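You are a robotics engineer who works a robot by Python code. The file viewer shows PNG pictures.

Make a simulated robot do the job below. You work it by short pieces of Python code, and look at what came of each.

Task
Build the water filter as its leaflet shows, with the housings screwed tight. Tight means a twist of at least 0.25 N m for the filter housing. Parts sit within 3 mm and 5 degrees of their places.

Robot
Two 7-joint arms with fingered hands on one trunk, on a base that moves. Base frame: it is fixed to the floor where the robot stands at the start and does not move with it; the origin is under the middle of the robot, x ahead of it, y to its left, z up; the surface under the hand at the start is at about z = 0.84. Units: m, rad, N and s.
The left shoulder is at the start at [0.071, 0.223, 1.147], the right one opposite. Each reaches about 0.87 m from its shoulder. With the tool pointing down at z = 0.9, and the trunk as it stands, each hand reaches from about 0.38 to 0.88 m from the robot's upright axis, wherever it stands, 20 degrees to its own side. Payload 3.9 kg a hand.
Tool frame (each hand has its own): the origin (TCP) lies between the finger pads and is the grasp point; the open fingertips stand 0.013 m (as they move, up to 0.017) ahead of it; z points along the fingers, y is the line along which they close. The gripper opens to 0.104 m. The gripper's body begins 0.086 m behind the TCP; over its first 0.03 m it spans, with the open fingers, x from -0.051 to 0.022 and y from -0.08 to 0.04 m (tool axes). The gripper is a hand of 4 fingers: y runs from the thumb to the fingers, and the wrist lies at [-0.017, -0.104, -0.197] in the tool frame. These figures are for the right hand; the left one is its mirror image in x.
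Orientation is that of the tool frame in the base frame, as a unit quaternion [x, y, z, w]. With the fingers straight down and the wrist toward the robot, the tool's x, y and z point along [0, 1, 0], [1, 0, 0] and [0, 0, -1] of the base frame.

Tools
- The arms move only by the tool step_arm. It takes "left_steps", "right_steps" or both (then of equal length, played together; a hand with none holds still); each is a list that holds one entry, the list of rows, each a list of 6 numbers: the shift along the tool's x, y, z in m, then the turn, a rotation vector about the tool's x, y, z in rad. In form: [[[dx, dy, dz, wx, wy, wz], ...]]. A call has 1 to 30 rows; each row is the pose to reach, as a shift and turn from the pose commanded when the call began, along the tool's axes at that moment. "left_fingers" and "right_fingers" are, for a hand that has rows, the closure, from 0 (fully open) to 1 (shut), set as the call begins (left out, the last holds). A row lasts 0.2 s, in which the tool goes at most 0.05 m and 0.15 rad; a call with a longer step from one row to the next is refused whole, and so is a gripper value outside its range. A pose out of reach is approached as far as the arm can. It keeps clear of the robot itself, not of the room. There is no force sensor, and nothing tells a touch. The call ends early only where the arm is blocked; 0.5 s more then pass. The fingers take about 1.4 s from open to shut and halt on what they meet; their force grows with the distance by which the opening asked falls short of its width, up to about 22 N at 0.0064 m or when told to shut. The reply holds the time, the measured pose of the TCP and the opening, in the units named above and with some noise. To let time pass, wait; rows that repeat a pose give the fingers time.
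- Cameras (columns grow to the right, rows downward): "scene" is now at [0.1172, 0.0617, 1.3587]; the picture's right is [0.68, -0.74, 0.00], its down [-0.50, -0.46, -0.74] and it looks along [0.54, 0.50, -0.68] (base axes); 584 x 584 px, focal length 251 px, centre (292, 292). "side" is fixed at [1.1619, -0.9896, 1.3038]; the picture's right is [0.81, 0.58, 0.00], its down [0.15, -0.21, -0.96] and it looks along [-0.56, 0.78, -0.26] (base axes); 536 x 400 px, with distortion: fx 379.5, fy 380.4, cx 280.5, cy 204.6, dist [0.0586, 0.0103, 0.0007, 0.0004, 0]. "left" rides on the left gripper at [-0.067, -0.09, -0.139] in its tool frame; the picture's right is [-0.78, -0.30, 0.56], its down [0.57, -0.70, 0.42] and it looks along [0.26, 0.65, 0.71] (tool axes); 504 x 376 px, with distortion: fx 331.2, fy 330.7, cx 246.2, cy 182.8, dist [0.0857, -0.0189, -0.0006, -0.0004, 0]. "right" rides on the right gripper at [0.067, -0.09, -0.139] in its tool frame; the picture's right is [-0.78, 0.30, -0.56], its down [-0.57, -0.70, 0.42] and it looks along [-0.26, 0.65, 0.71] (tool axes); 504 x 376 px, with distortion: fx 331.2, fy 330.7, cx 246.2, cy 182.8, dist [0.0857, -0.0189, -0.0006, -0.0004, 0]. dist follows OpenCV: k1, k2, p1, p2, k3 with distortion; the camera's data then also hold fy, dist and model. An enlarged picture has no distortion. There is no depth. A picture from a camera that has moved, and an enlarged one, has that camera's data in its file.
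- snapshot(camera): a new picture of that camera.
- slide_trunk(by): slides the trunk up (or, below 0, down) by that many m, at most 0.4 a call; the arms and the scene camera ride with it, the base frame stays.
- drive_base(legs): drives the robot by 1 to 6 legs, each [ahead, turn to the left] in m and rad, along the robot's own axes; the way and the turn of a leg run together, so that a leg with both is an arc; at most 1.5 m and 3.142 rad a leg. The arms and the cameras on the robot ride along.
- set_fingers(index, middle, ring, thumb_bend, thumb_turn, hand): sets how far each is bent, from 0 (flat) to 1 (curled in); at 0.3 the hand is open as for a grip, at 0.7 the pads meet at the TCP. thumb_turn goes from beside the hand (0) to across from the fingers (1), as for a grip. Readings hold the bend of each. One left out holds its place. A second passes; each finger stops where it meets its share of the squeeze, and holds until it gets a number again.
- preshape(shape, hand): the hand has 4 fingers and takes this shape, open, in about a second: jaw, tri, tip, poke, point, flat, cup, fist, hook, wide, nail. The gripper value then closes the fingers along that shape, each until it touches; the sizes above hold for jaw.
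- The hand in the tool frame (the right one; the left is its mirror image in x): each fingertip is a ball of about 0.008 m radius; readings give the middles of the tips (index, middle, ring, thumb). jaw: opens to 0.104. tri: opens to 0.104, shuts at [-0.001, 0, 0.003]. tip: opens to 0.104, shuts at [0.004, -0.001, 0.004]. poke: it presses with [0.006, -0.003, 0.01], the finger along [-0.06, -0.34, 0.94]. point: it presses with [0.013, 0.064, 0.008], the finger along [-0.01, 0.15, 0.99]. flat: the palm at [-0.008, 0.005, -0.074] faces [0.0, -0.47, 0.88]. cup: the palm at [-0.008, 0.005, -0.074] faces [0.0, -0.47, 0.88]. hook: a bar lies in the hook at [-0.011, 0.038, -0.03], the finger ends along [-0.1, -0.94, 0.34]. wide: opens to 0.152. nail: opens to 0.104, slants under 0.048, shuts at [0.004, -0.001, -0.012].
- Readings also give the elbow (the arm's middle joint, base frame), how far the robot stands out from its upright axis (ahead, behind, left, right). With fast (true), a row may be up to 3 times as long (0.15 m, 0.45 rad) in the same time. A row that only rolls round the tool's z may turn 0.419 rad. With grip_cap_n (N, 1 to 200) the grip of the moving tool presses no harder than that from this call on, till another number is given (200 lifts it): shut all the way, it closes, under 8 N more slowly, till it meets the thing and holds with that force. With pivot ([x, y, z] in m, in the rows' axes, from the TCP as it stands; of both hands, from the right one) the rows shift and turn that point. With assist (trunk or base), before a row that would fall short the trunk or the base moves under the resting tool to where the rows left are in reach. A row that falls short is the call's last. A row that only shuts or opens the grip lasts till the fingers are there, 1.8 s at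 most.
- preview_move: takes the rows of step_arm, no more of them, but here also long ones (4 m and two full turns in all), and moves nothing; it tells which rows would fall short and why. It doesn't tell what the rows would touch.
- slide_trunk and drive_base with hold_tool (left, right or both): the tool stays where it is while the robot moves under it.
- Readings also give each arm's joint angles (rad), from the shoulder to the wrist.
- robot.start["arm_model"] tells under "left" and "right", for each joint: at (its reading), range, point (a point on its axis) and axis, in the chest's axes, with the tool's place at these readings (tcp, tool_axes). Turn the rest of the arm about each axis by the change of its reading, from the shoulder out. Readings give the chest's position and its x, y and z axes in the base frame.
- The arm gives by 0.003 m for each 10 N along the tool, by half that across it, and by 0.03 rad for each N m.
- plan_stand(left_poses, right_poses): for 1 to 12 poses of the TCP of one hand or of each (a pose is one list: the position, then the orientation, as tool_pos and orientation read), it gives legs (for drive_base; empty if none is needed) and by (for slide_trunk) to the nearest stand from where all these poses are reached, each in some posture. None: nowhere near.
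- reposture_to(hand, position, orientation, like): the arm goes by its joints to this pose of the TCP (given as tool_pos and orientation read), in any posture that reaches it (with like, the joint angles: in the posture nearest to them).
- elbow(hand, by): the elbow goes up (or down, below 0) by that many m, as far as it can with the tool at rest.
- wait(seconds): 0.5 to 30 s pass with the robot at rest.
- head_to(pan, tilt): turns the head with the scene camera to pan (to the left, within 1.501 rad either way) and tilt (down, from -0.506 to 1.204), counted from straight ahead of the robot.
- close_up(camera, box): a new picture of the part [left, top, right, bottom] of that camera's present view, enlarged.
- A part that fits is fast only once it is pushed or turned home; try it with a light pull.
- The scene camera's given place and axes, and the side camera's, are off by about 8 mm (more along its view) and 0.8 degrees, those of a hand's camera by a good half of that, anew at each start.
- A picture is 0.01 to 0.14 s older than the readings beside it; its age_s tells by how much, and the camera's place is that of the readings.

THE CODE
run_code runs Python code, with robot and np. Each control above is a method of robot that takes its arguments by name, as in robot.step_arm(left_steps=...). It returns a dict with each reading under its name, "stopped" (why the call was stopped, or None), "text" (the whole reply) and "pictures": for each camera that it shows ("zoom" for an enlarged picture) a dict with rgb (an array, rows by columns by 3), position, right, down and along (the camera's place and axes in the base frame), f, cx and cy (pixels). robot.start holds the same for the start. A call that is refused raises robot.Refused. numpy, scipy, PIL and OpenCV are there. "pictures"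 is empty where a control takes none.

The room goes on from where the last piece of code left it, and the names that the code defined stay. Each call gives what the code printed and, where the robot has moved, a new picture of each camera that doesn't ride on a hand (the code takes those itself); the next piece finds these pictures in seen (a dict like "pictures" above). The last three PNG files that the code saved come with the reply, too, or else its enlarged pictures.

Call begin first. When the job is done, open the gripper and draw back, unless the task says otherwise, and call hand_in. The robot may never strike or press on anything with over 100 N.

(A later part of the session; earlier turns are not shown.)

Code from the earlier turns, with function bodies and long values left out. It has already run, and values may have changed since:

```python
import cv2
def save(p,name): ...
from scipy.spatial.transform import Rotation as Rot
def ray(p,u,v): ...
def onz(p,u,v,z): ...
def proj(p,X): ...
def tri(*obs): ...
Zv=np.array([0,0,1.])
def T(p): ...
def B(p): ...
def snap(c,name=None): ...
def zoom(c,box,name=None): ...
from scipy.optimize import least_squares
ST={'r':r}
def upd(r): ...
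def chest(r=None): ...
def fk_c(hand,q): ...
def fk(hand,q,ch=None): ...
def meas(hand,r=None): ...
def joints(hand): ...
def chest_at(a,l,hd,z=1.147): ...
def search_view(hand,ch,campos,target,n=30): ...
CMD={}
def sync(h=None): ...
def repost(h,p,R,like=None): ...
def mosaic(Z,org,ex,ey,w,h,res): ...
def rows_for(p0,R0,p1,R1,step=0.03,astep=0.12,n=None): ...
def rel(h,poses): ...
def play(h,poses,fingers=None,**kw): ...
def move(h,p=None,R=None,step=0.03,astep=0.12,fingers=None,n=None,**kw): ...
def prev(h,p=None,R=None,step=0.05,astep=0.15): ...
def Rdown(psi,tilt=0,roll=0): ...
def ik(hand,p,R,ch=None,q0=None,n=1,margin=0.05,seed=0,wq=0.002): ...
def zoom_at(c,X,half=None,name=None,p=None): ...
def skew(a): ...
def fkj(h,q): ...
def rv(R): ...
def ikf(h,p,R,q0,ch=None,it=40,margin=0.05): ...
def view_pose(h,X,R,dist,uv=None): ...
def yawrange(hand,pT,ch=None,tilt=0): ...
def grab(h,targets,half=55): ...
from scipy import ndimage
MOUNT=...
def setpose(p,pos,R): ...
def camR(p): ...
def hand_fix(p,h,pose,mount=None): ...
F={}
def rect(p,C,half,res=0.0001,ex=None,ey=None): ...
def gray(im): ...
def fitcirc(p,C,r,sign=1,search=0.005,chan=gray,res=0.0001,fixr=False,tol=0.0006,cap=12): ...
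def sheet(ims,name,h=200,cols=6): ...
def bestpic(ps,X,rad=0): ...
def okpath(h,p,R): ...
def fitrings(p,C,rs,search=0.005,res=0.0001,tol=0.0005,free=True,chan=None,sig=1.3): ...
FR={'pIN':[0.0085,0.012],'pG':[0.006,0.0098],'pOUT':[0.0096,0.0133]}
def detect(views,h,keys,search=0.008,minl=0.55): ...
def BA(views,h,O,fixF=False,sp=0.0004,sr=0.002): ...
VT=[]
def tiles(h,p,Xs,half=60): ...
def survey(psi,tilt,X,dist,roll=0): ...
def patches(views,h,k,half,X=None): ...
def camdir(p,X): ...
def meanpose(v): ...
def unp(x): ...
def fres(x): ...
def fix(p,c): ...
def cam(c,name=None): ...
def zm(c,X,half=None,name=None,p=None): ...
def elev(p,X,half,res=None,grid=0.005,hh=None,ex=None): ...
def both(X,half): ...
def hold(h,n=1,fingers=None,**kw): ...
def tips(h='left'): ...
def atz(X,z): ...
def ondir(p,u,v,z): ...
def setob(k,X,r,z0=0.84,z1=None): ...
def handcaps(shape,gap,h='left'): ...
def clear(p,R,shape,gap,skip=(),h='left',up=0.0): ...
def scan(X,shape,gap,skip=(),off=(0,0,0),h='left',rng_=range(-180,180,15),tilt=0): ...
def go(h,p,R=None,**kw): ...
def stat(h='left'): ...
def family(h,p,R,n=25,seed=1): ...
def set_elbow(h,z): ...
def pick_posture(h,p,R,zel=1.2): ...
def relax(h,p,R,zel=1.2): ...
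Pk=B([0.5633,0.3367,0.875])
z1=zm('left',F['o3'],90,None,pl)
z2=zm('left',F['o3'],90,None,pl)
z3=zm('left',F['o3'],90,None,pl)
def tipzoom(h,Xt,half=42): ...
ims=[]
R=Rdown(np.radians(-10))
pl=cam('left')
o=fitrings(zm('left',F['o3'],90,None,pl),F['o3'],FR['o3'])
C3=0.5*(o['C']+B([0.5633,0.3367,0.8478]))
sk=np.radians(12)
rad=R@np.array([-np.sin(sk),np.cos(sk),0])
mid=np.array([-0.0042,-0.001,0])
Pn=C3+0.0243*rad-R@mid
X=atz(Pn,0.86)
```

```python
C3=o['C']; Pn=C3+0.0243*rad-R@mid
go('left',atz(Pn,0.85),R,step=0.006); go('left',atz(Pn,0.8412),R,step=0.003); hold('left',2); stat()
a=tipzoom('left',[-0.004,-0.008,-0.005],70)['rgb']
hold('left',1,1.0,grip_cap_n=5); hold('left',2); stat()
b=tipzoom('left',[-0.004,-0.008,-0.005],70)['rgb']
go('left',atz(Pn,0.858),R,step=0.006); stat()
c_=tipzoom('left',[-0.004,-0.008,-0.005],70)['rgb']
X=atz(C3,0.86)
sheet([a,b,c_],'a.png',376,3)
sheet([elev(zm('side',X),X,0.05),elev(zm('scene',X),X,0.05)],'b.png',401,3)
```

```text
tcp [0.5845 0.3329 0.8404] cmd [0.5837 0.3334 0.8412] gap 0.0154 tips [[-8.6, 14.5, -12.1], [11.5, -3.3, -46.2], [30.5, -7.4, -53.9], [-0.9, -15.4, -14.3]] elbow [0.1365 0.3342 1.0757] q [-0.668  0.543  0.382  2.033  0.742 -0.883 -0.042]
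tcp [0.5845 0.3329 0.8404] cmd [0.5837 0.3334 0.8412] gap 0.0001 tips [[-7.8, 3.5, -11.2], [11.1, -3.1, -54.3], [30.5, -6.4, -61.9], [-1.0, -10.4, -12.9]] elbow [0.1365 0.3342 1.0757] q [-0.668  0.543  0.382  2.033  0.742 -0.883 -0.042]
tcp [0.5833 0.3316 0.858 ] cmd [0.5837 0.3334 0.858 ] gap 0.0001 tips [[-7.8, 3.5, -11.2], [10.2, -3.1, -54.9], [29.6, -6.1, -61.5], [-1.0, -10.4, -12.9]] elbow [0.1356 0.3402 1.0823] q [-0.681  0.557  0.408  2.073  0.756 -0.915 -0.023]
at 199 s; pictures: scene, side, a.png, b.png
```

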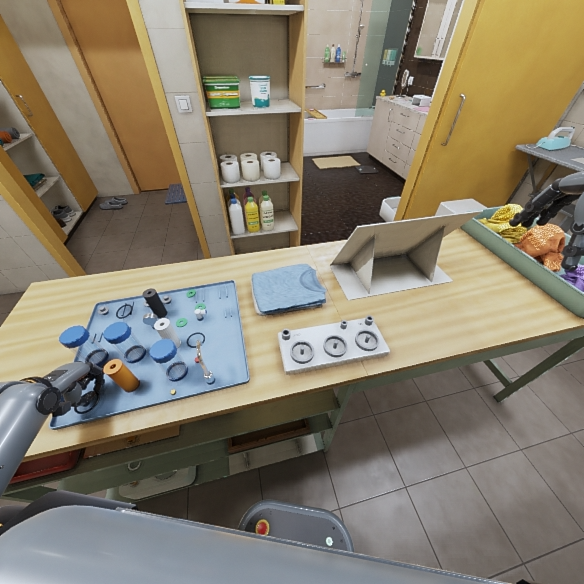

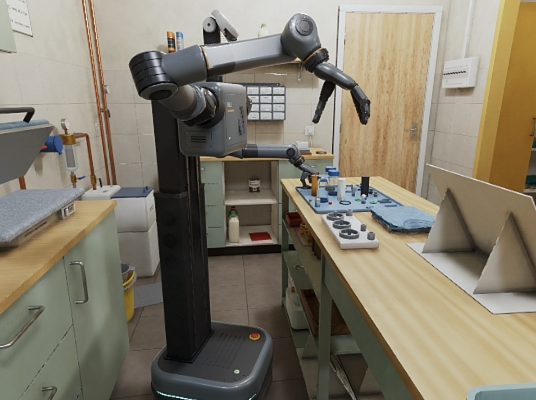

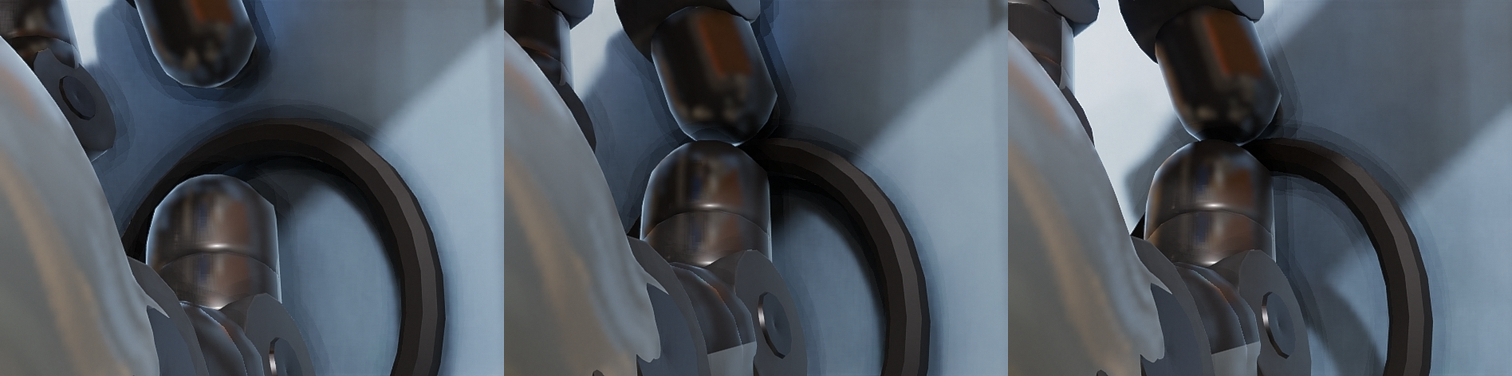

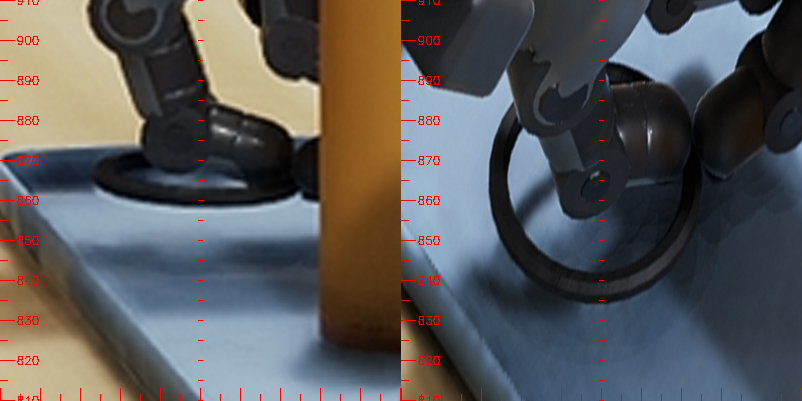

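```python
ring_t=R.T@(atz(C3,0.8655)-CMD['left'][0])+np.array([0,-0.002,0]); print(ring_t)
go('left',atz(CMD['left'][0],1.02),R,step=0.02)
go('left',B([0.70,0.14,1.02]),Rdown(-0.4),step=0.025)
R=Rdown(np.radians(-40))
go('left',atz(F['s3'],1.02)-R@ring_t,R,step=0.025)
go('left',atz(F['s3'],0.908)-R@ring_t,R,step=0.02); hold('left',2); stat()
def ring_views(X,rs,cams=('left','scene','side'),search=0.006,res=0.0002):
    ob=[];ims=[]
    for c in cams:
        p=zm(c,X,90 if c in('left','right') else None); o=fitrings(p,X,rs,search,res=res,tol=0.0008)
        if o is None: continue
        print(c,T(o['C']),o['r'],round(o['inl'],2)); ims.append(o['vis']); ob.append((p,*proj(p,o['C'])[0]))
    return ob,ims
X=CMD['left'][0]+R@ring_t
ob,ims=ring_views(X,FR['o1'],('left','scene'))
C,e=tri(*ob); print(T(C),e)
sheet(ims+[elev(zm('side',X),X,0.05)],'a.png',401,3)
```

```text
[ 0.0009 -0.0268 -0.0075]
tcp [ 0.5808 -0.212   0.9004] cmd [ 0.5809 -0.2114  0.9005] gap 0.0001 tips [[-7.8, 3.5, -11.2], [10.2, -3.1, -54.9], [29.6, -6.1, -61.5], [-1.0, -10.4, -12.9]] elbow [0.4181 0.202  1.0492] q [ 0.445  0.567 -0.934  1.951  0.22  -1.255  0.857]
left [ 0.5653 -0.1913  0.908 ] [0.0223 0.027 ] 0.32
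scene [ 0.566  -0.1922  0.908 ] [0.0222 0.027 ] 0.39
[ 0.5643 -0.1917  0.9101] [0.0003745109662902808, 0.00037451096629053136]
at 210 s; pictures: scene, side, a.png
```

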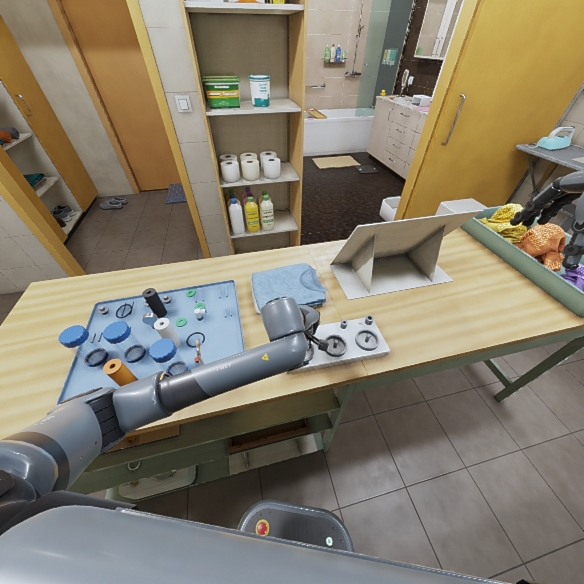

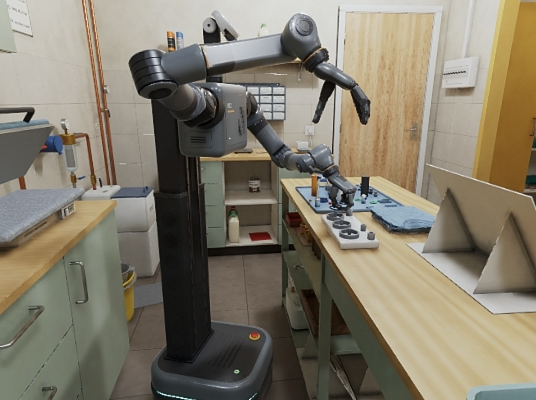

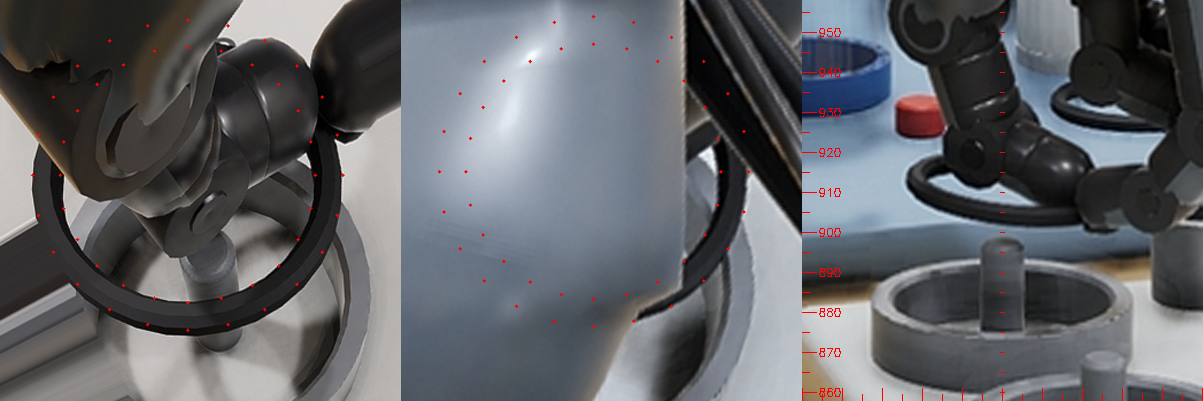

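```python
from scipy.optimize import minimize
set_elbow('left',1.20); hold('left',2); stat()
def ringpts(C,t,r,n=90):
    Rm=Rot.from_rotvec(B([t[0],t[1],0])).as_matrix(); th=np.linspace(0,2*np.pi,n,endpoint=False)
    return C+(np.stack([np.cos(th),np.sin(th),0*th],1)*r)@Rm.T
def fit_oring(pics,C0,t0=(0,0),r=0.0243,rc=0.0025,free_t=True):
    gs=[np.log(cv2.GaussianBlur(gray(p['rgb']),(0,0),0.8)+15) for p in pics]
    def cost(x):
        P=ringpts(C0+B(x[:3])*0.001,np.array(t0)+(x[3:]*0.04 if free_t else 0),r); c=0
        for p,g in zip(pics,gs):
            uv=proj(p,P); t=np.roll(uv,-1,0)-np.roll(uv,1,0); t/=np.linalg.norm(t,axis=1)[:,None]; nn=np.stack([-t[:,1],t[:,0]],1)
            sc=p['f']/((P-p['position'])@p['along']); S=lambda d:ndimage.map_coordinates(g,(uv+nn*(d*sc)[:,None]).T[::-1],order=1,mode='nearest')
            for sg in (1,-1):
                for dd in (0.0004,0.001): c-=np.tanh((S(sg*(rc+dd))-S(sg*(rc-dd)))*2).mean()
        return c
    rg=np.random.default_rng(0); best=None
    for i in range(12):
        x0=rg.normal(0,1.5,5)*(i>0); s=minimize(cost,x0,method='Nelder-Mead',options=dict(initial_simplex=x0+np.r_[np.zeros((1,5)),np.eye(5)],xatol=0.02,fatol=1e-4))
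        if best is None or s.fun<best.fun: best=s
    x=best.x; C=C0+B(x[:3])*0.001; t=np.array(t0)+(x[3:]*0.04 if free_t else 0); ims=[]
    for p in pics:
        im=p['rgb'].copy(); uv=proj(p,ringpts(C,t,r,36))
        for u in uv: cv2.circle(im,(int(round(u[0])),int(round(u[1]))),1,(255,0,0),-1)
        c=uv.mean(0); w=int(np.ptp(uv,axis=0).max()*0.8); ims.append(np.pad(im,((w,w),(w,w),(0,0)))[int(c[1]):int(c[1])+2*w,int(c[0]):int(c[0])+2*w])
    print('ring',T(C),'tilt deg',np.degrees(t).round(1),'cost',round(best.fun,2)); return C,t,ims
X=B([0.563,-0.192,0.911])
C,t,ims=fit_oring([zm('left',X,90),zm('side',X)],X,(0.05,0.08))
sheet(ims,'a.png',401,3)
```

```text
tcp [ 0.5822 -0.2115  0.9012] cmd [ 0.5809 -0.2114  0.9005] gap 0.0001 tips [[-7.8, 3.5, -11.2], [10.2, -3.1, -54.9], [29.6, -6.1, -61.5], [-1.0, -10.4, -12.9]] elbow [0.5182 0.2026 1.2015] q [ 1.059  0.89  -1.581  2.007  0.403 -0.998  1.45 ]
ring [ 0.5629 -0.1916  0.9096] tilt deg [-0.6  6.6] cost -3.26
at 211 s; pictures: scene, side, a.png
```

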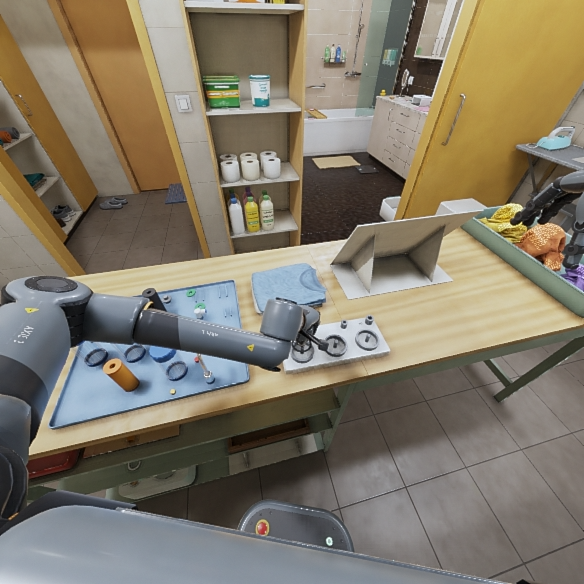

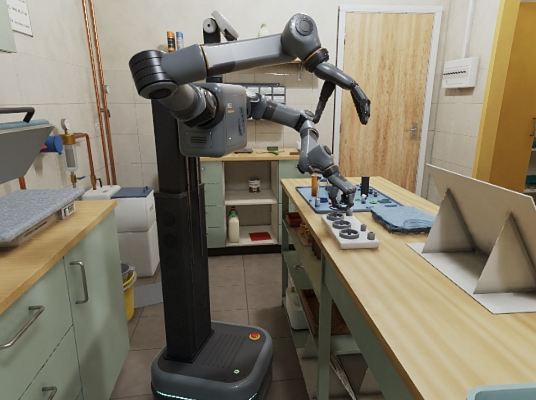

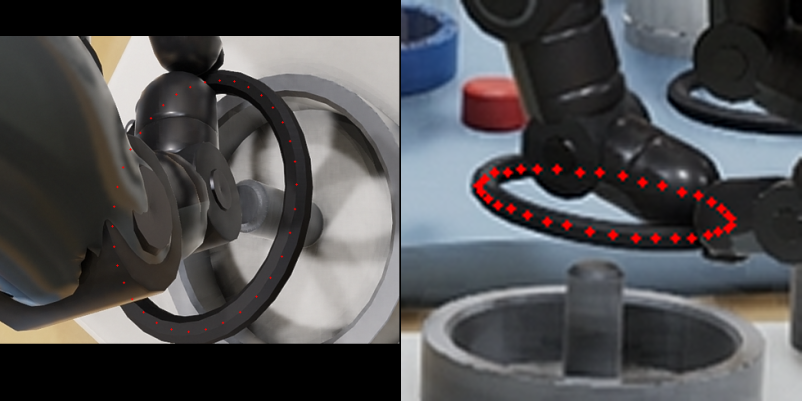

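```python
def oring_target(C,t,sock,tilt=0.22,zp=0.8895,rr=0.0238):
    p0,R0=CMD['left']; Rm=Rot.from_rotvec(B([t[0],t[1],0])).as_matrix()
    tm=p0+R0@np.array([-0.0042,-0.003,-0.007]); d=tm-C; nrm=Rm[:,2]; d-=nrm*(d@nrm); d/=np.linalg.norm(d)
    pin=C+0.0243*d; pin_t=R0.T@(pin-p0); c_t=R0.T@(C-p0); n_t=R0.T@nrm
    dh=d*[1,1,0]; dh/=np.linalg.norm(dh); ax=np.cross(Zv,dh)
    R1=Rot.from_rotvec(ax*tilt).as_matrix()@R0
    # level the ring across the pinch direction
    side_t=np.cross(n_t,R0.T@d); sv=R1@side_t; R1=Rot.from_rotvec(-dh*np.arcsin(sv[2])).as_matrix()@R1
    dn=R1@(pin_t-c_t); dh=dn*[1,1,0]; dh/=np.linalg.norm(dh)
    print('pin_t',pin_t,'slope deg',np.degrees(np.arcsin(dn[2]/0.0243)),'side',(R1@side_t)[2])
    return atz(sock+dh*rr,zp)-R1@pin_t,R1,c_t
p1,R1,c_t=oring_target(C,t,F['s3'])
go('left',p1+[0,0,0.008],R1,step=0.01,astep=0.06); go('left',p1,R1,step=0.003); hold('left',2); stat()
X=atz(F['s3'],0.89)
sheet([zm('left',X,90)['rgb'],elev(zm('side',X),X,0.05)],'a.png',401,3)
```

```text
pin_t [-0.004  -0.0035 -0.0078] slope deg -15.49462969241316 side -3.745205951778851e-05
tcp [ 0.5783 -0.2113  0.8833] cmd [ 0.579  -0.2107  0.8819] gap 0.0001 tips [[-8.0, 4.3, -12.6], [10.8, -2.4, -55.8], [29.6, -5.6, -62.4], [-1.0, -10.4, -12.9]] elbow [0.5303 0.1525 1.2045] q [ 1.157  0.742 -1.614  1.892  0.641 -1.182  1.316]
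at 214 s; pictures: scene, side, a.png
```

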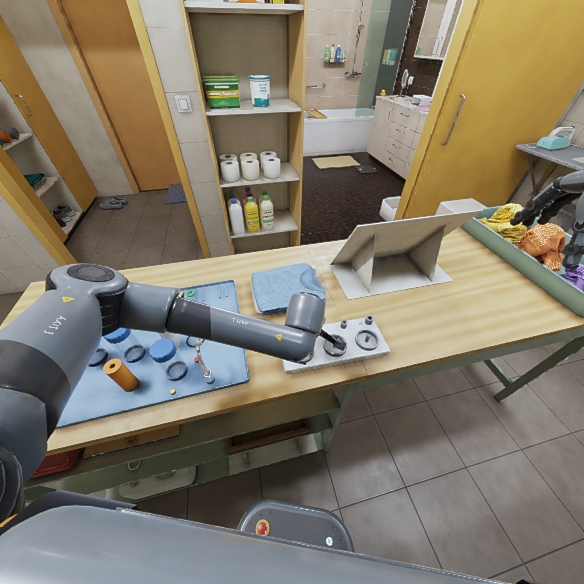

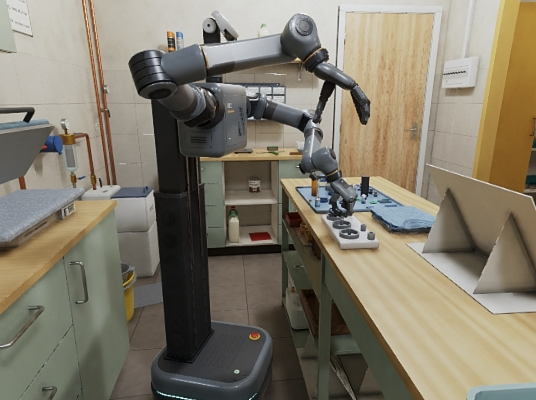

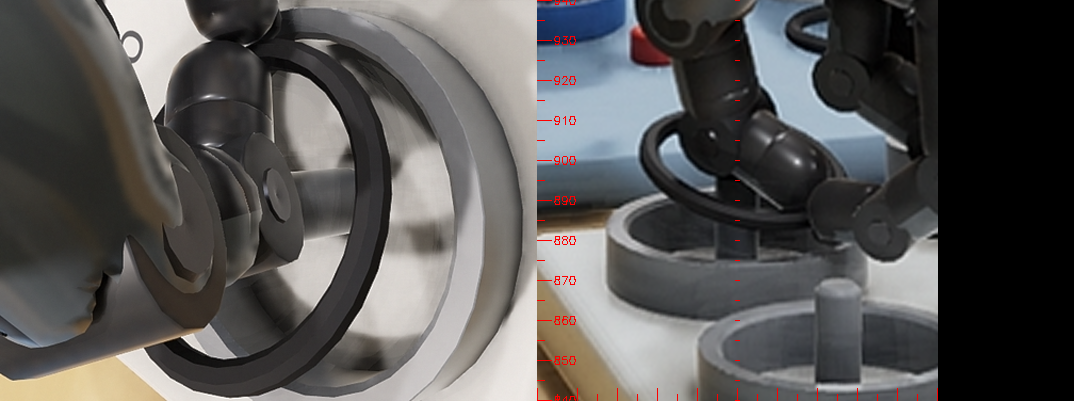

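```python
go('left',p1+[0,0,0.002],R1,step=0.003)
hold('left',3,0.88); 
a=zm('left',X,90)['rgb']
go('left',p1+[0,0,0.04],R1,step=0.01); stat()
sheet([a,zm('left',atz(X,0.875),90)['rgb'],elev(zm('side',X),X,0.05)],'a.png',401,3)
```

```text
tcp [ 0.5792 -0.2107  0.9211] cmd [ 0.579  -0.2107  0.9219] gap 0.0142 tips [[-8.7, 13.3, -12.2], [10.8, -2.7, -46.2], [29.9, -7.9, -54.4], [0.5, -14.4, -12.4]] elbow [0.5314 0.1621 1.2243] q [ 1.21   0.789 -1.576  1.967  0.709 -1.229  1.3  ]
at 218 s; pictures: scene, side, a.png
```

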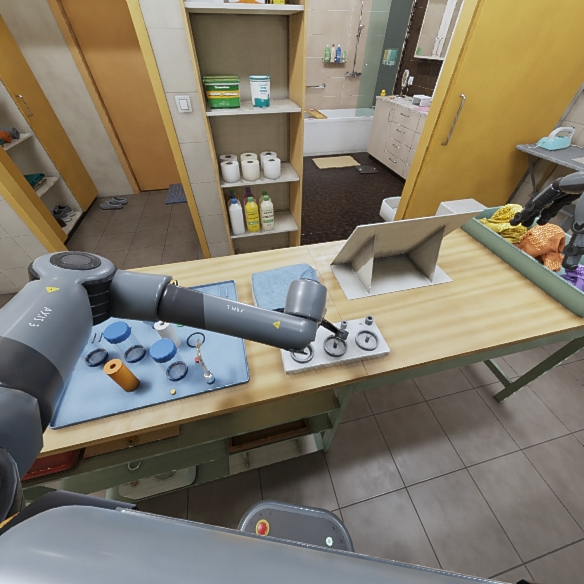

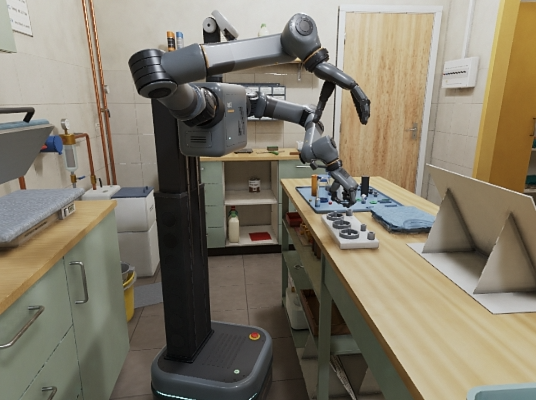

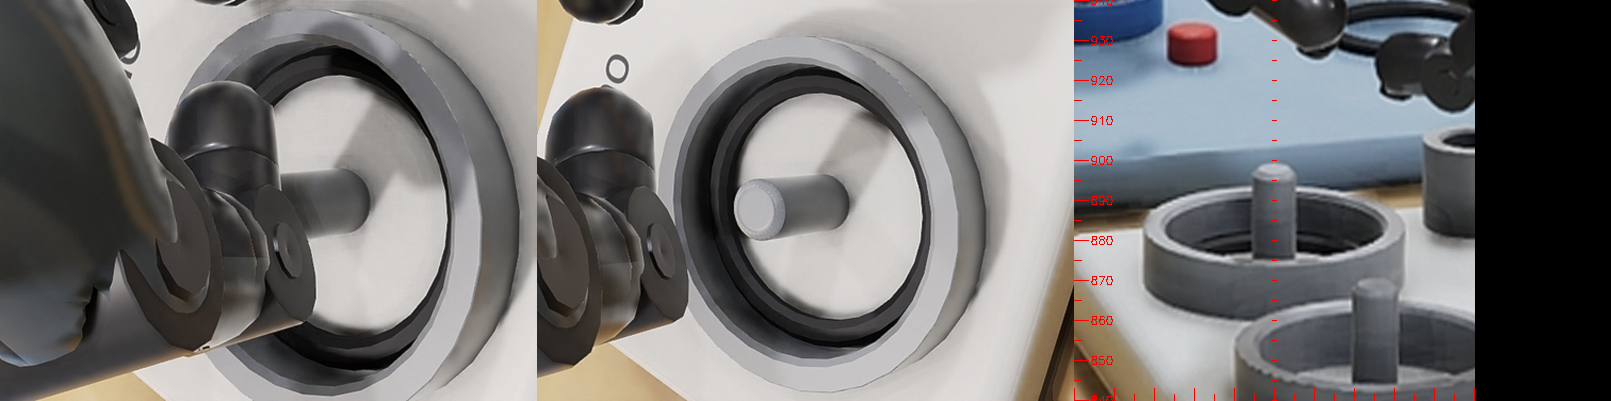

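```python
go('left',B([0.58,-0.15,1.0]),Rdown(-0.9,0.25))
X=atz(F['s3'],0.8715); pz=zm('left',X,70); C,t,ims=fit_oring([pz,zm('scene',X)],X)
o=fitrings(pz,F['s3'],FR['s3']); print('socket',T(o['C']),T(F['s3']))
for k in ['o1','o2']: print(k,scan(atz(F[k],0.8412),'nail',0.016,off=(0.0009,-0.0248,0)))
pv=[hand_fix(bestpic([hand_fix(p,'left',v['cmd']) for p in v['z']+[v['p']]],F['o2'],0.02),'left',v['cmd']) for v in (VT[2],VT[4])]
C2,t2,ims2=fit_oring(pv+[zm('scene',F['o2'])],F['o2'],(0,0.0))
sheet(ims+ims2,'a.png',301,5)
```

```text
ring [ 0.5593 -0.1939  0.8759] tilt deg [3.1 3.5] cost -4.71
socket [ 0.56   -0.1945  0.8832] [ 0.5609 -0.1936  0.8832]
o1 [(-180, -0.0019, 'h1'), (-165, -0.0032, 'red'), (-150, 0.0034, 'red'), (-135, 0.0103, 'white'), (-120, 0.0075, 'white'), (-105, 0.0069, 'white'), (-90, 0.0047, 'white'), (-75, 0.0031, 'white'), (-60, 0.0026, 'white'), (-45, -0.0005, 'white'), (-30, -0.0051, 'tap_2'), (-15, -0.0068, 'tap_3'), (0, -0.0113, 'elb'), (15, -0.0065, 'white'), (30, -0.0124, 'white'), (45, -0.0217, 'white'), (60, -0.0278, 'white'), (75, -0.0209, 'white'), (90, -0.0161, 'white'), (105, -0.0268, 'white'), (120, -0.0129, 'white'), (135, 0.0016, 'white'), (150, -0.004, 'h1'), (165, -0.0113, 'h1')]
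o2 [(-30, 0.0175, 'c2_d'), (-15, 0.0217, 'c3_d'), (0, 0.0151, 'c3_d'), (15, 0.0085, 'c3_d'), (30, -0.0018, 'c3'), (45, -0.0073, 'c3'), (60, -0.003, 'c3'), (75, -0.0108, 'c3_d')]
ring [0.8578 0.3223 0.8517] tilt deg [-10.1  -8.5] cost -6.6
at 219 s; pictures: scene, side, a.png
```

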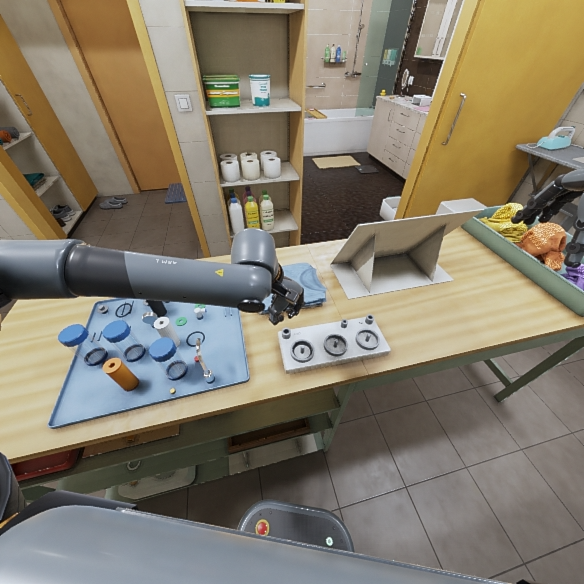

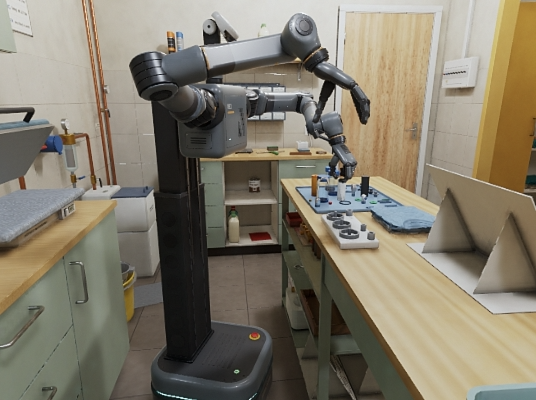

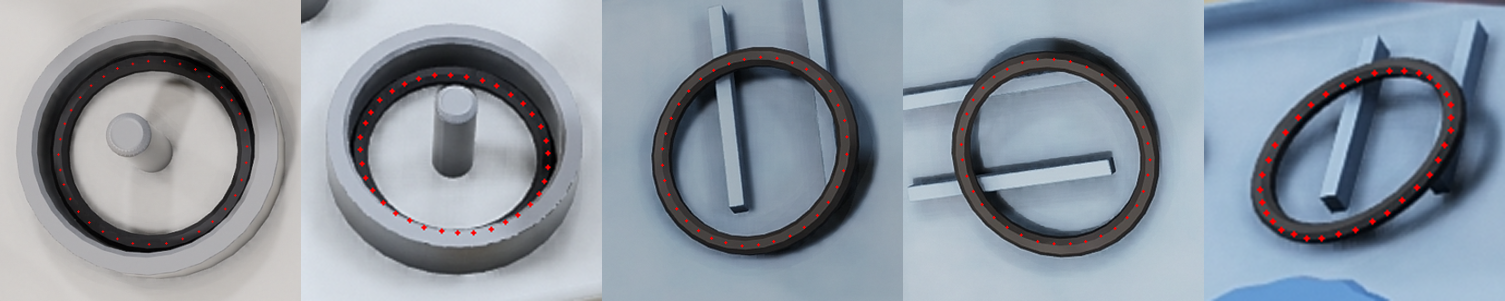

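```python
def fit_inner(pics,S,r=0.0243,rc=0.0025):
    gs=[cv2.GaussianBlur(gray(p['rgb']),(0,0),0.7) for p in pics]
    x=np.array([0,0,0.8715,0,0.]); 
    for it in range(4):
        data=[]
        for p,g in zip(pics,gs):
            P=ringpts(atz(S,x[2])+B([x[0],x[1],0]),x[3:],r); uv=proj(p,P); t=np.roll(uv,-1,0)-np.roll(uv,1,0); t/=np.linalg.norm(t,axis=1)[:,None]; nn=np.stack([-t[:,1],t[:,0]],1)
            nn*=np.sign(((uv.mean(0)-uv)*nn).sum(1))[:,None]; sc=p['f']/((P-p['position'])@p['along'])
            # keep points whose line of sight clears the rim
            Q=P+(p['position']-P)*((0.883-P[:,2])/(p['position'][2]-P[:,2]))[:,None]; vis=np.linalg.norm((Q-S)[:,:2],axis=1)<0.029
            ds=np.arange(-0.0015,0.0065,0.00005); W=uv[:,None]+nn[:,None]*(ds[None]*sc[:,None])[...,None]
            I=ndimage.map_coordinates(g,[W[...,1],W[...,0]],order=1); G=np.gradient(I,axis=1); j=G.argmax(1); k=vis&(G.max(1)>2)
            data.append((p,W[np.arange(90),j],nn,sc,k))
        def f(x):
            P=ringpts(atz(S,x[2])+B([x[0],x[1],0]),x[3:],r)
            return np.r_[np.concatenate([((((e-proj(p,P))*nn).sum(1)/sc-rc)/0.0002)[k] for p,e,nn,sc,k in data]),x[:2]/0.001]
        s=least_squares(f,x,loss='cauchy',x_scale=[.001,.001,.001,.04,.04]); x=s.x
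    print('offset mm',(x[:2]*1000).round(1),'z',x[2].round(4),'tilt deg',np.degrees(x[3:]).round(1),'n',[int(d[4].sum()) for d in data],'med',np.median(np.abs(s.fun)).round(2)); return x
def rimfix(p,k):
    o=fitrings(p,F[k],FR[k],0.004); return setpose(p,p['position']+F[k]-o['C'],camR(p)) if o and o['inl']>0.4 else p
pa=rimfix(zm('left',X,70),'s3'); pb=rimfix(zm('scene',X),'s3')
fit_inner([pa,pb],F['s3'])
sheet([elev(pb,atz(F['s3'],0.875),0.035),elev(zm('side',X),atz(F['s3'],0.88),0.035)],'a.png',401,3)
```

```text
offset mm [0.  0.1] z 0.8717 tilt deg [0.7 1.2] n [90, 67] med 0.47
at 219 s; pictures: a.png
```

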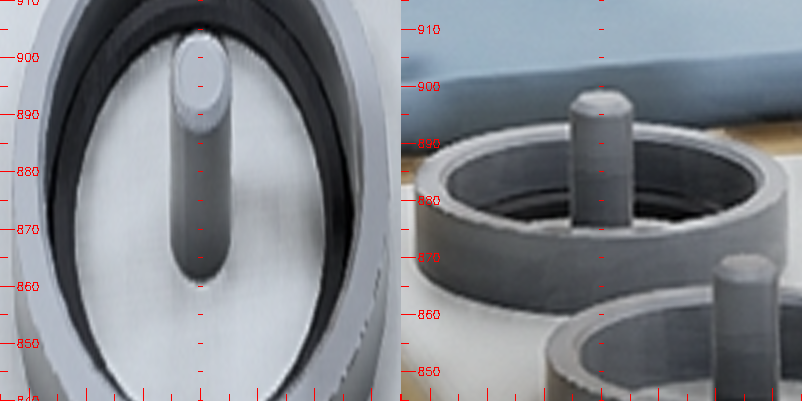

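```python
print(scan(atz(F['o1'],0.8412),'nail',0.016,off=(0.0009,-0.0248,0),rng_=range(-145,-110,5)))
def nail_pose(C,R):
    rad=R@np.array([-np.sin(sk),np.cos(sk),0]); return C+0.0243*rad-R@mid
R=Rdown(np.radians(-135)); Pn=nail_pose(F['o1'],R)
go('left',B([0.66,-0.02,1.03]),Rdown(-1.4),fingers=0.85)
go('left',atz(Pn,1.02),R); stat()
go('left',atz(Pn,0.90),R,step=0.015); set_elbow('left',max(1.2,ST['r']['left_elbow'][2])); stat()
o=fitrings(zm('left',F['o1'],90),F['o1'],FR['o1']); print(T(o['C']),T(F['o1']),o['inl'])
X=atz(Pn,0.93)
sheet([cam('left')['rgb'],elev(zm('side',X,60),X,0.11,grid=0.01),elev(zm('scene',X,70),X,0.11,grid=0.01)],'a.png',401,3)
```

```text
[(-145, 0.0072, 'tap_3'), (-140, 0.0095, 'tap_3'), (-135, 0.0103, 'white'), (-130, 0.0091, 'white'), (-125, 0.0082, 'white'), (-120, 0.0075, 'white'), (-115, 0.007, 'white')]
tcp [0.6737 0.0804 1.019 ] cmd [0.6742 0.0792 1.02  ] gap 0.0147 tips [[-9.0, 14.9, -12.2], [10.8, -2.7, -46.2], [29.9, -7.9, -54.4], [-0.8, -16.1, -12.7]] elbow [0.47   0.3179 1.305 ] q [ 1.117  1.45  -1.196  1.604  2.321 -1.449 -1.674]
tcp [0.674  0.0786 0.8999] cmd [0.6742 0.0792 0.9   ] gap 0.0147 tips [[-8.3, 16.3, -11.8], [10.8, -2.7, -46.2], [29.9, -7.9, -54.4], [-0.8, -16.1, -12.7]] elbow [0.4839 0.2966 1.2526] q [ 0.956  1.271 -1.25   1.454  2.22  -1.302 -1.806]
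[0.6929 0.0964 0.8479] [0.6923 0.0962 0.8479] 0.4375
at 225 s; pictures: scene, side, a.png
```

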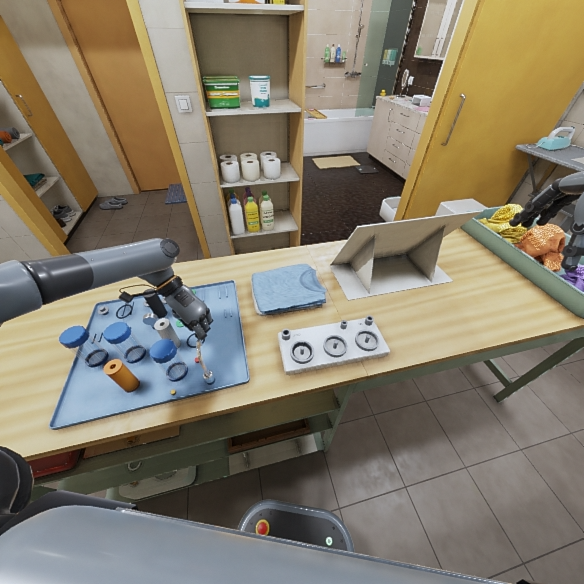

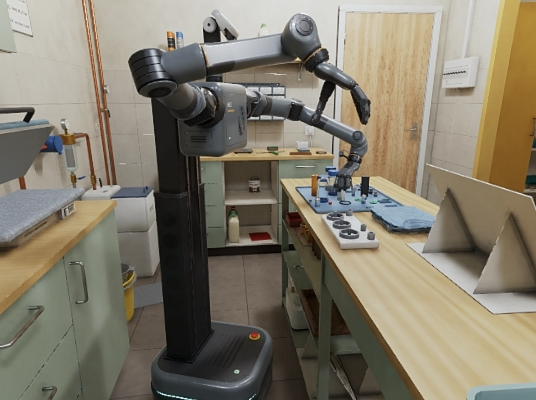

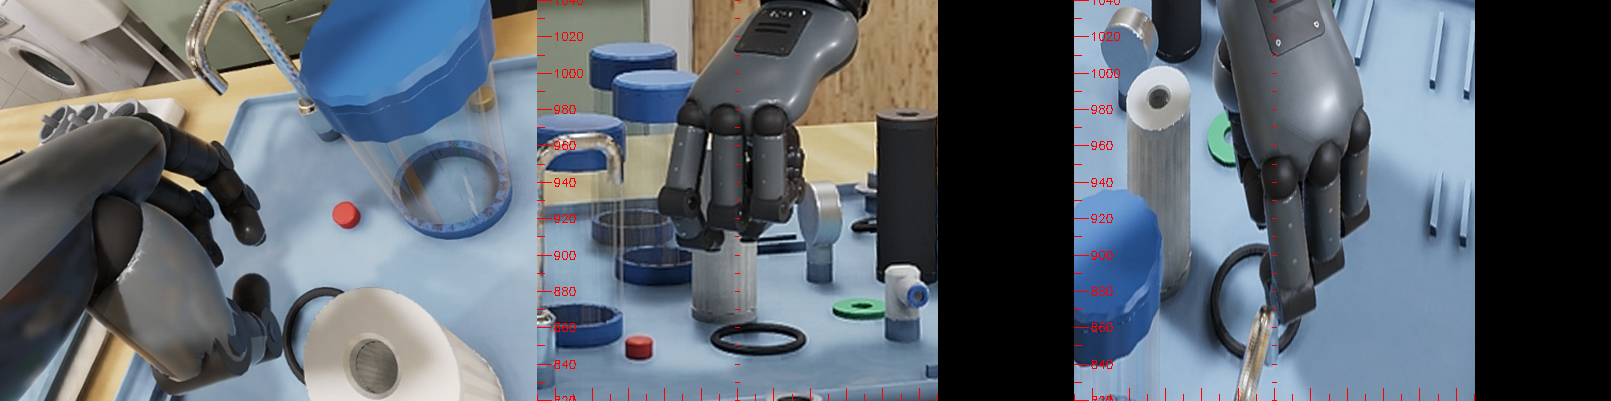

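```python
ZN=0.8412
go('left',atz(Pn,0.85),R,step=0.01); go('left',atz(Pn,ZN),R,step=0.003); hold('left',2); stat()
a=tipzoom('left',[-0.004,-0.008,-0.005],70)['rgb']
hold('left',1,1.0,grip_cap_n=5); hold('left',2); stat()
go('left',atz(Pn,0.865),R,step=0.006); stat()
c_=tipzoom('left',[-0.004,-0.008,-0.005],70)['rgb']
X=atz(F['o1'],0.87)
sheet([a,c_,elev(zm('side',X),X,0.05)],'a.png',376,3)
```

```text
tcp [0.6743 0.0785 0.8421] cmd [0.6742 0.0792 0.8412] gap 0.0147 tips [[-8.3, 16.3, -11.8], [10.8, -2.7, -46.2], [29.9, -7.9, -54.4], [-0.8, -16.1, -12.7]] elbow [0.4919 0.2766 1.2209] q [ 0.913  1.152 -1.29   1.312  2.197 -1.255 -1.89 ]
tcp [0.6743 0.0785 0.842 ] cmd [0.6742 0.0792 0.8412] gap 0.0 tips [[-7.6, 5.0, -12.2], [11.4, -2.9, -55.2], [29.4, -5.6, -62.2], [0.4, -10.1, -13.0]] elbow [0.4919 0.2766 1.2209] q [ 0.913  1.152 -1.29   1.312  2.197 -1.255 -1.89 ]
tcp [0.6738 0.079  0.8651] cmd [0.6742 0.0792 0.865 ] gap 0.0 tips [[-7.6, 5.0, -12.2], [11.4, -2.9, -55.2], [29.7, -5.3, -63.1], [0.4, -10.1, -13.0]] elbow [0.4878 0.2858 1.2317] q [ 0.929  1.204 -1.272  1.377  2.203 -1.271 -1.855]
at 231 s; pictures: scene, side, a.png
```

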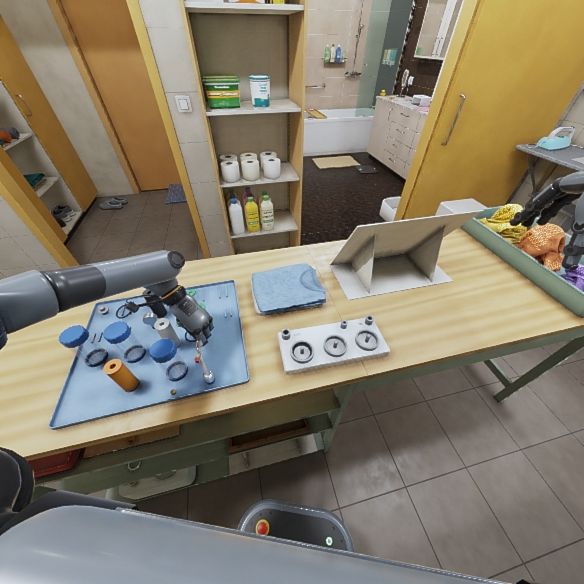

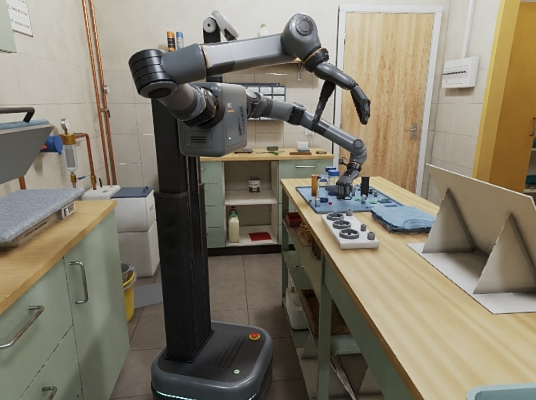

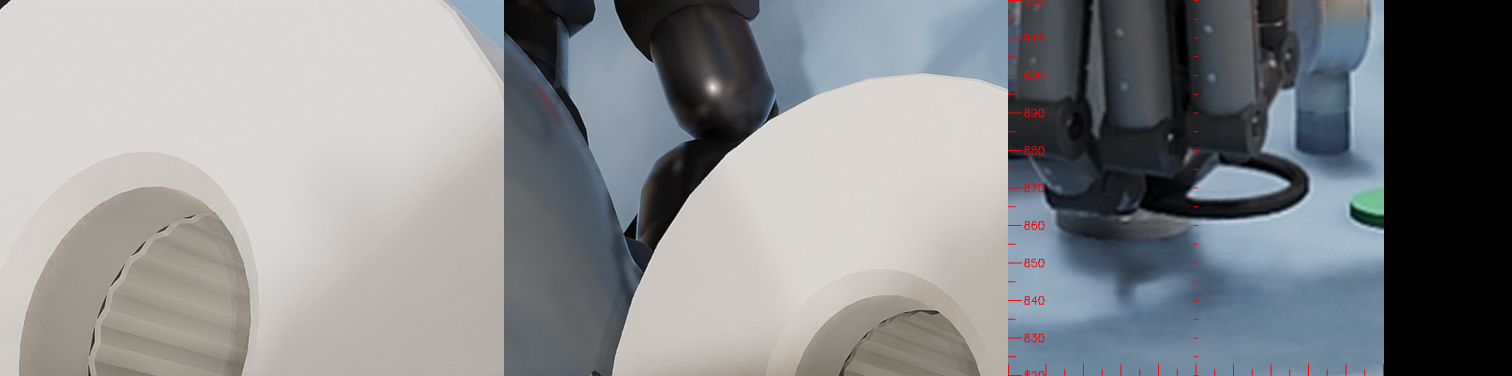

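```python
ring_t=np.array([0.0012,-0.0262,-0.009])
go('left',atz(Pn,1.02),R,step=0.02)
go('left',B([0.66,-0.10,1.02]),Rdown(-1.3),step=0.025)
R=Rdown(np.radians(-45))
go('left',atz(F['s1'],0.99)-R@ring_t,R,step=0.025); stat()
go('left',atz(F['s1'],0.911)-R@ring_t,R,step=0.02); hold('left',2); stat()
X=CMD['left'][0]+R@ring_t
pa=rimfix(zm('left',X-[0,0,0.01],100),'s1'); print(T(pa['position']-cam('left')['position']))
C,t,ims=fit_oring([pa,zm('side',X)],X,(0.03,0.05))
sheet(ims,'a.png',401,3)
```

```text
tcp [ 0.5696 -0.4027  0.9829] cmd [ 0.5705 -0.4026  0.981 ] gap 0.0 tips [[-7.6, 5.0, -12.2], [11.4, -2.9, -55.2], [29.7, -5.3, -63.1], [0.4, -10.1, -13.0]] elbow [0.5158 0.0298 1.217 ] q [ 1.311  0.36  -1.447  1.525  0.719 -1.091  1.25 ]
tcp [ 0.5702 -0.4035  0.903 ] cmd [ 0.5705 -0.4026  0.902 ] gap 0.0 tips [[-7.6, 5.0, -12.2], [11.4, -2.9, -55.2], [29.7, -5.3, -63.1], [0.4, -10.1, -13.0]] elbow [0.4981 0.0262 1.178 ] q [ 1.203  0.272 -1.536  1.367  0.595 -0.962  1.288]
[0.0013 0.0001 0.    ]
ring [ 0.557  -0.3825  0.9109] tilt deg [-6.3  3.9] cost -1.72
at 240 s; pictures: scene, side, a.png
```

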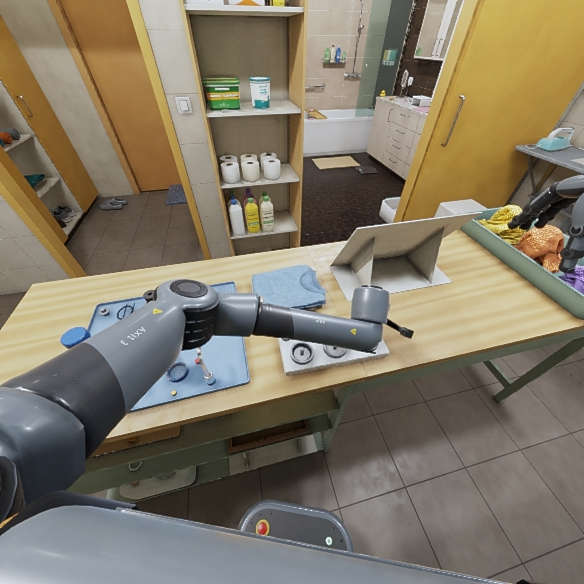

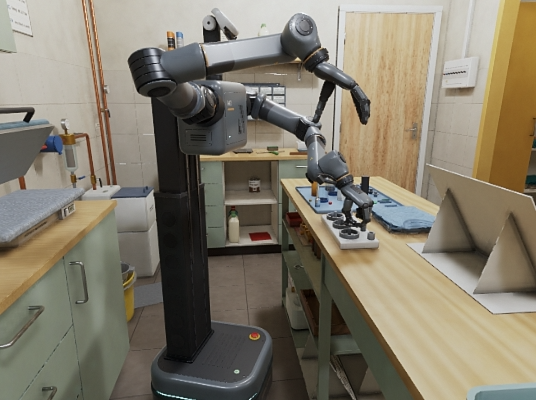

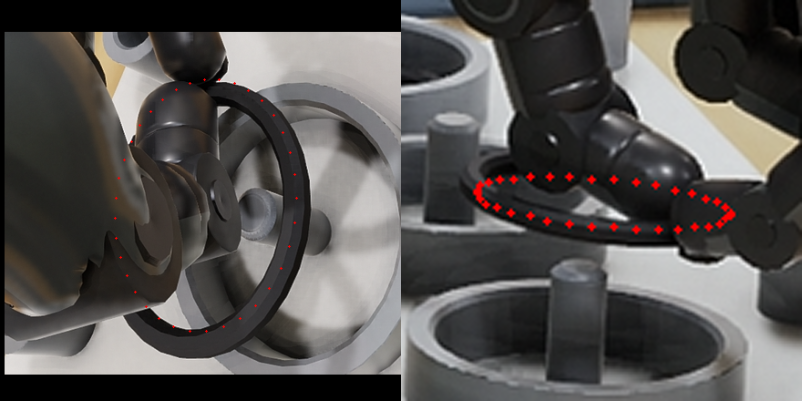

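```python
def fit_held(pics,r=0.0243,rc=0.0025,pin_t=np.array([-0.004,-0.0035,-0.0078])):
    p0,R0=CMD['left']; pin=p0+R0@pin_t
    gs=[np.log(cv2.GaussianBlur(gray(p['rgb']),(0,0),0.8)+15) for p in pics]; th=np.linspace(0,2*np.pi,72,endpoint=False)
    def pose(x):
        Rr=R0@Rot.from_rotvec(np.radians([x[0],x[1],x[2]])).as_matrix(); d=Rr@np.array([-np.sin(sk),np.cos(sk),0])
        return pin+R0@np.array([0,x[3],x[4]])*0.001-r*d,Rr
    def cost(x):
        C,Rr=pose(x); P=C+(np.stack([np.cos(th),np.sin(th),0*th],1)*r)@Rr.T; c=0.01*(x[3]**2+x[4]**2)
        for p,g in zip(pics,gs):
            uv=proj(p,P); t=np.roll(uv,-1,0)-np.roll(uv,1,0); t/=np.linalg.norm(t,axis=1)[:,None]; nn=np.stack([-t[:,1],t[:,0]],1)
            sc=p['f']/((P-p['position'])@p['along']); S=lambda d:ndimage.map_coordinates(g,(uv+nn*(d*sc)[:,None]).T[::-1],order=1,mode='nearest')
            for sg in (1,-1):
                for dd in (0.0004,0.001): c-=np.tanh((S(sg*(rc+dd))-S(sg*(rc-dd)))*2).mean()
        return c
    rg=np.random.default_rng(0); X0=rg.normal(0,1,(600,5))*[7,7,9,0.8,0.8]; X0=X0[np.argsort([cost(x) for x in X0])[:5]]; best=None
    for x0 in X0:
        s=minimize(cost,x0,method='Nelder-Mead',options=dict(initial_simplex=x0+np.r_[np.zeros((1,5)),np.diag([2,2,2,.5,.5])],xatol=0.02,fatol=1e-4))
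        if best is None or s.fun<best.fun: best=s
    C,Rr=pose(best.x); n=T(-Rr[:,2]); t=np.array([-n[1],n[0]]); ims=[]
    for p in pics:
        im=p['rgb'].copy(); uv=proj(p,ringpts(C,t,r,36))
        for u in uv: cv2.circle(im,(int(round(u[0])),int(round(u[1]))),1,(255,0,0),-1)
        c=uv.mean(0); w=int(np.ptp(uv,axis=0).max()*0.8); ims.append(np.pad(im,((w,w),(w,w),(0,0)))[int(c[1]):int(c[1])+2*w,int(c[0]):int(c[0])+2*w])
    print('ring',T(C),'tilt',np.degrees(t).round(1),'x',best.x.round(1),'cost',round(best.fun,2)); return C,t,ims
C,t,ims=fit_held([zm('left',X-[0,0,0.005],100),zm('side',X)])
sheet(ims,'a.png',401,3)
```

```text
ring [ 0.5544 -0.3805  0.9113] tilt [-2.2  7.5] x [ 3.3 -7.2  7.8 -0.6 -0.9] cost -2.82
at 240 s; pictures: a.png
```

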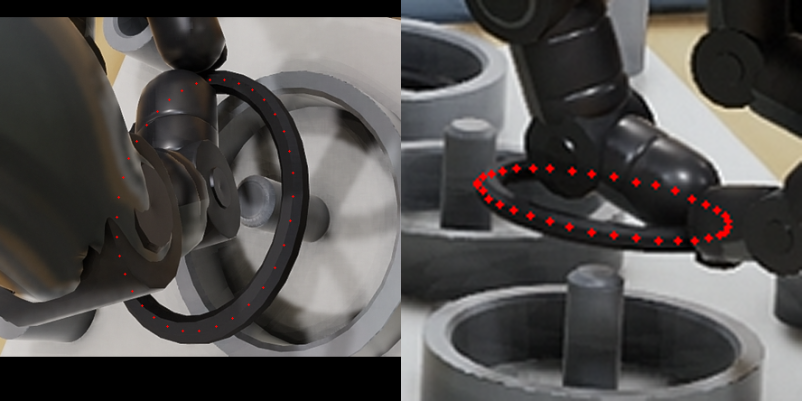

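```python
def drop_oring(C,t,k):
    o=fitrings(zm('left',F[k],90),F[k],FR[k],0.004); S=F[k]+0.6*(o['C']-F[k]); print('socket seen',T(o['C']-F[k]),o['inl'])
    p1,R1,c_t=oring_target(C,t,S,zp=0.8915)
    go('left',p1+[0,0,0.006],R1,step=0.01,astep=0.06); go('left',p1,R1,step=0.003); hold('left',2); stat()
    X=atz(F[k],0.89); a=elev(zm('side',X),X,0.05)
    hold('left',3,0.88); go('left',p1+[0,0,0.05],R1,step=0.01)
    sheet([a,zm('left',atz(X,0.875),80)['rgb'],elev(zm('side',X),X,0.05)],'a.png',401,3)
drop_oring(C,t,'s1')
```

```text
socket seen [-0.0013 -0.0001  0.    ] 0.5875
pin_t [-0.0036 -0.004  -0.0087] slope deg -13.799183065319646 side -6.920755897562317e-05
tcp [ 0.5693 -0.4056  0.8846] cmd [ 0.5687 -0.4023  0.8831] gap 0.0 tips [[-7.6, 5.0, -12.2], [11.4, -2.9, -55.2], [29.7, -5.3, -63.1], [0.4, -10.1, -13.0]] elbow [ 0.4708 -0.0346  1.1933] q [ 1.3    0.068 -1.59   1.108  0.827 -1.114  1.114]
at 245 s; pictures: scene, side, a.png
```

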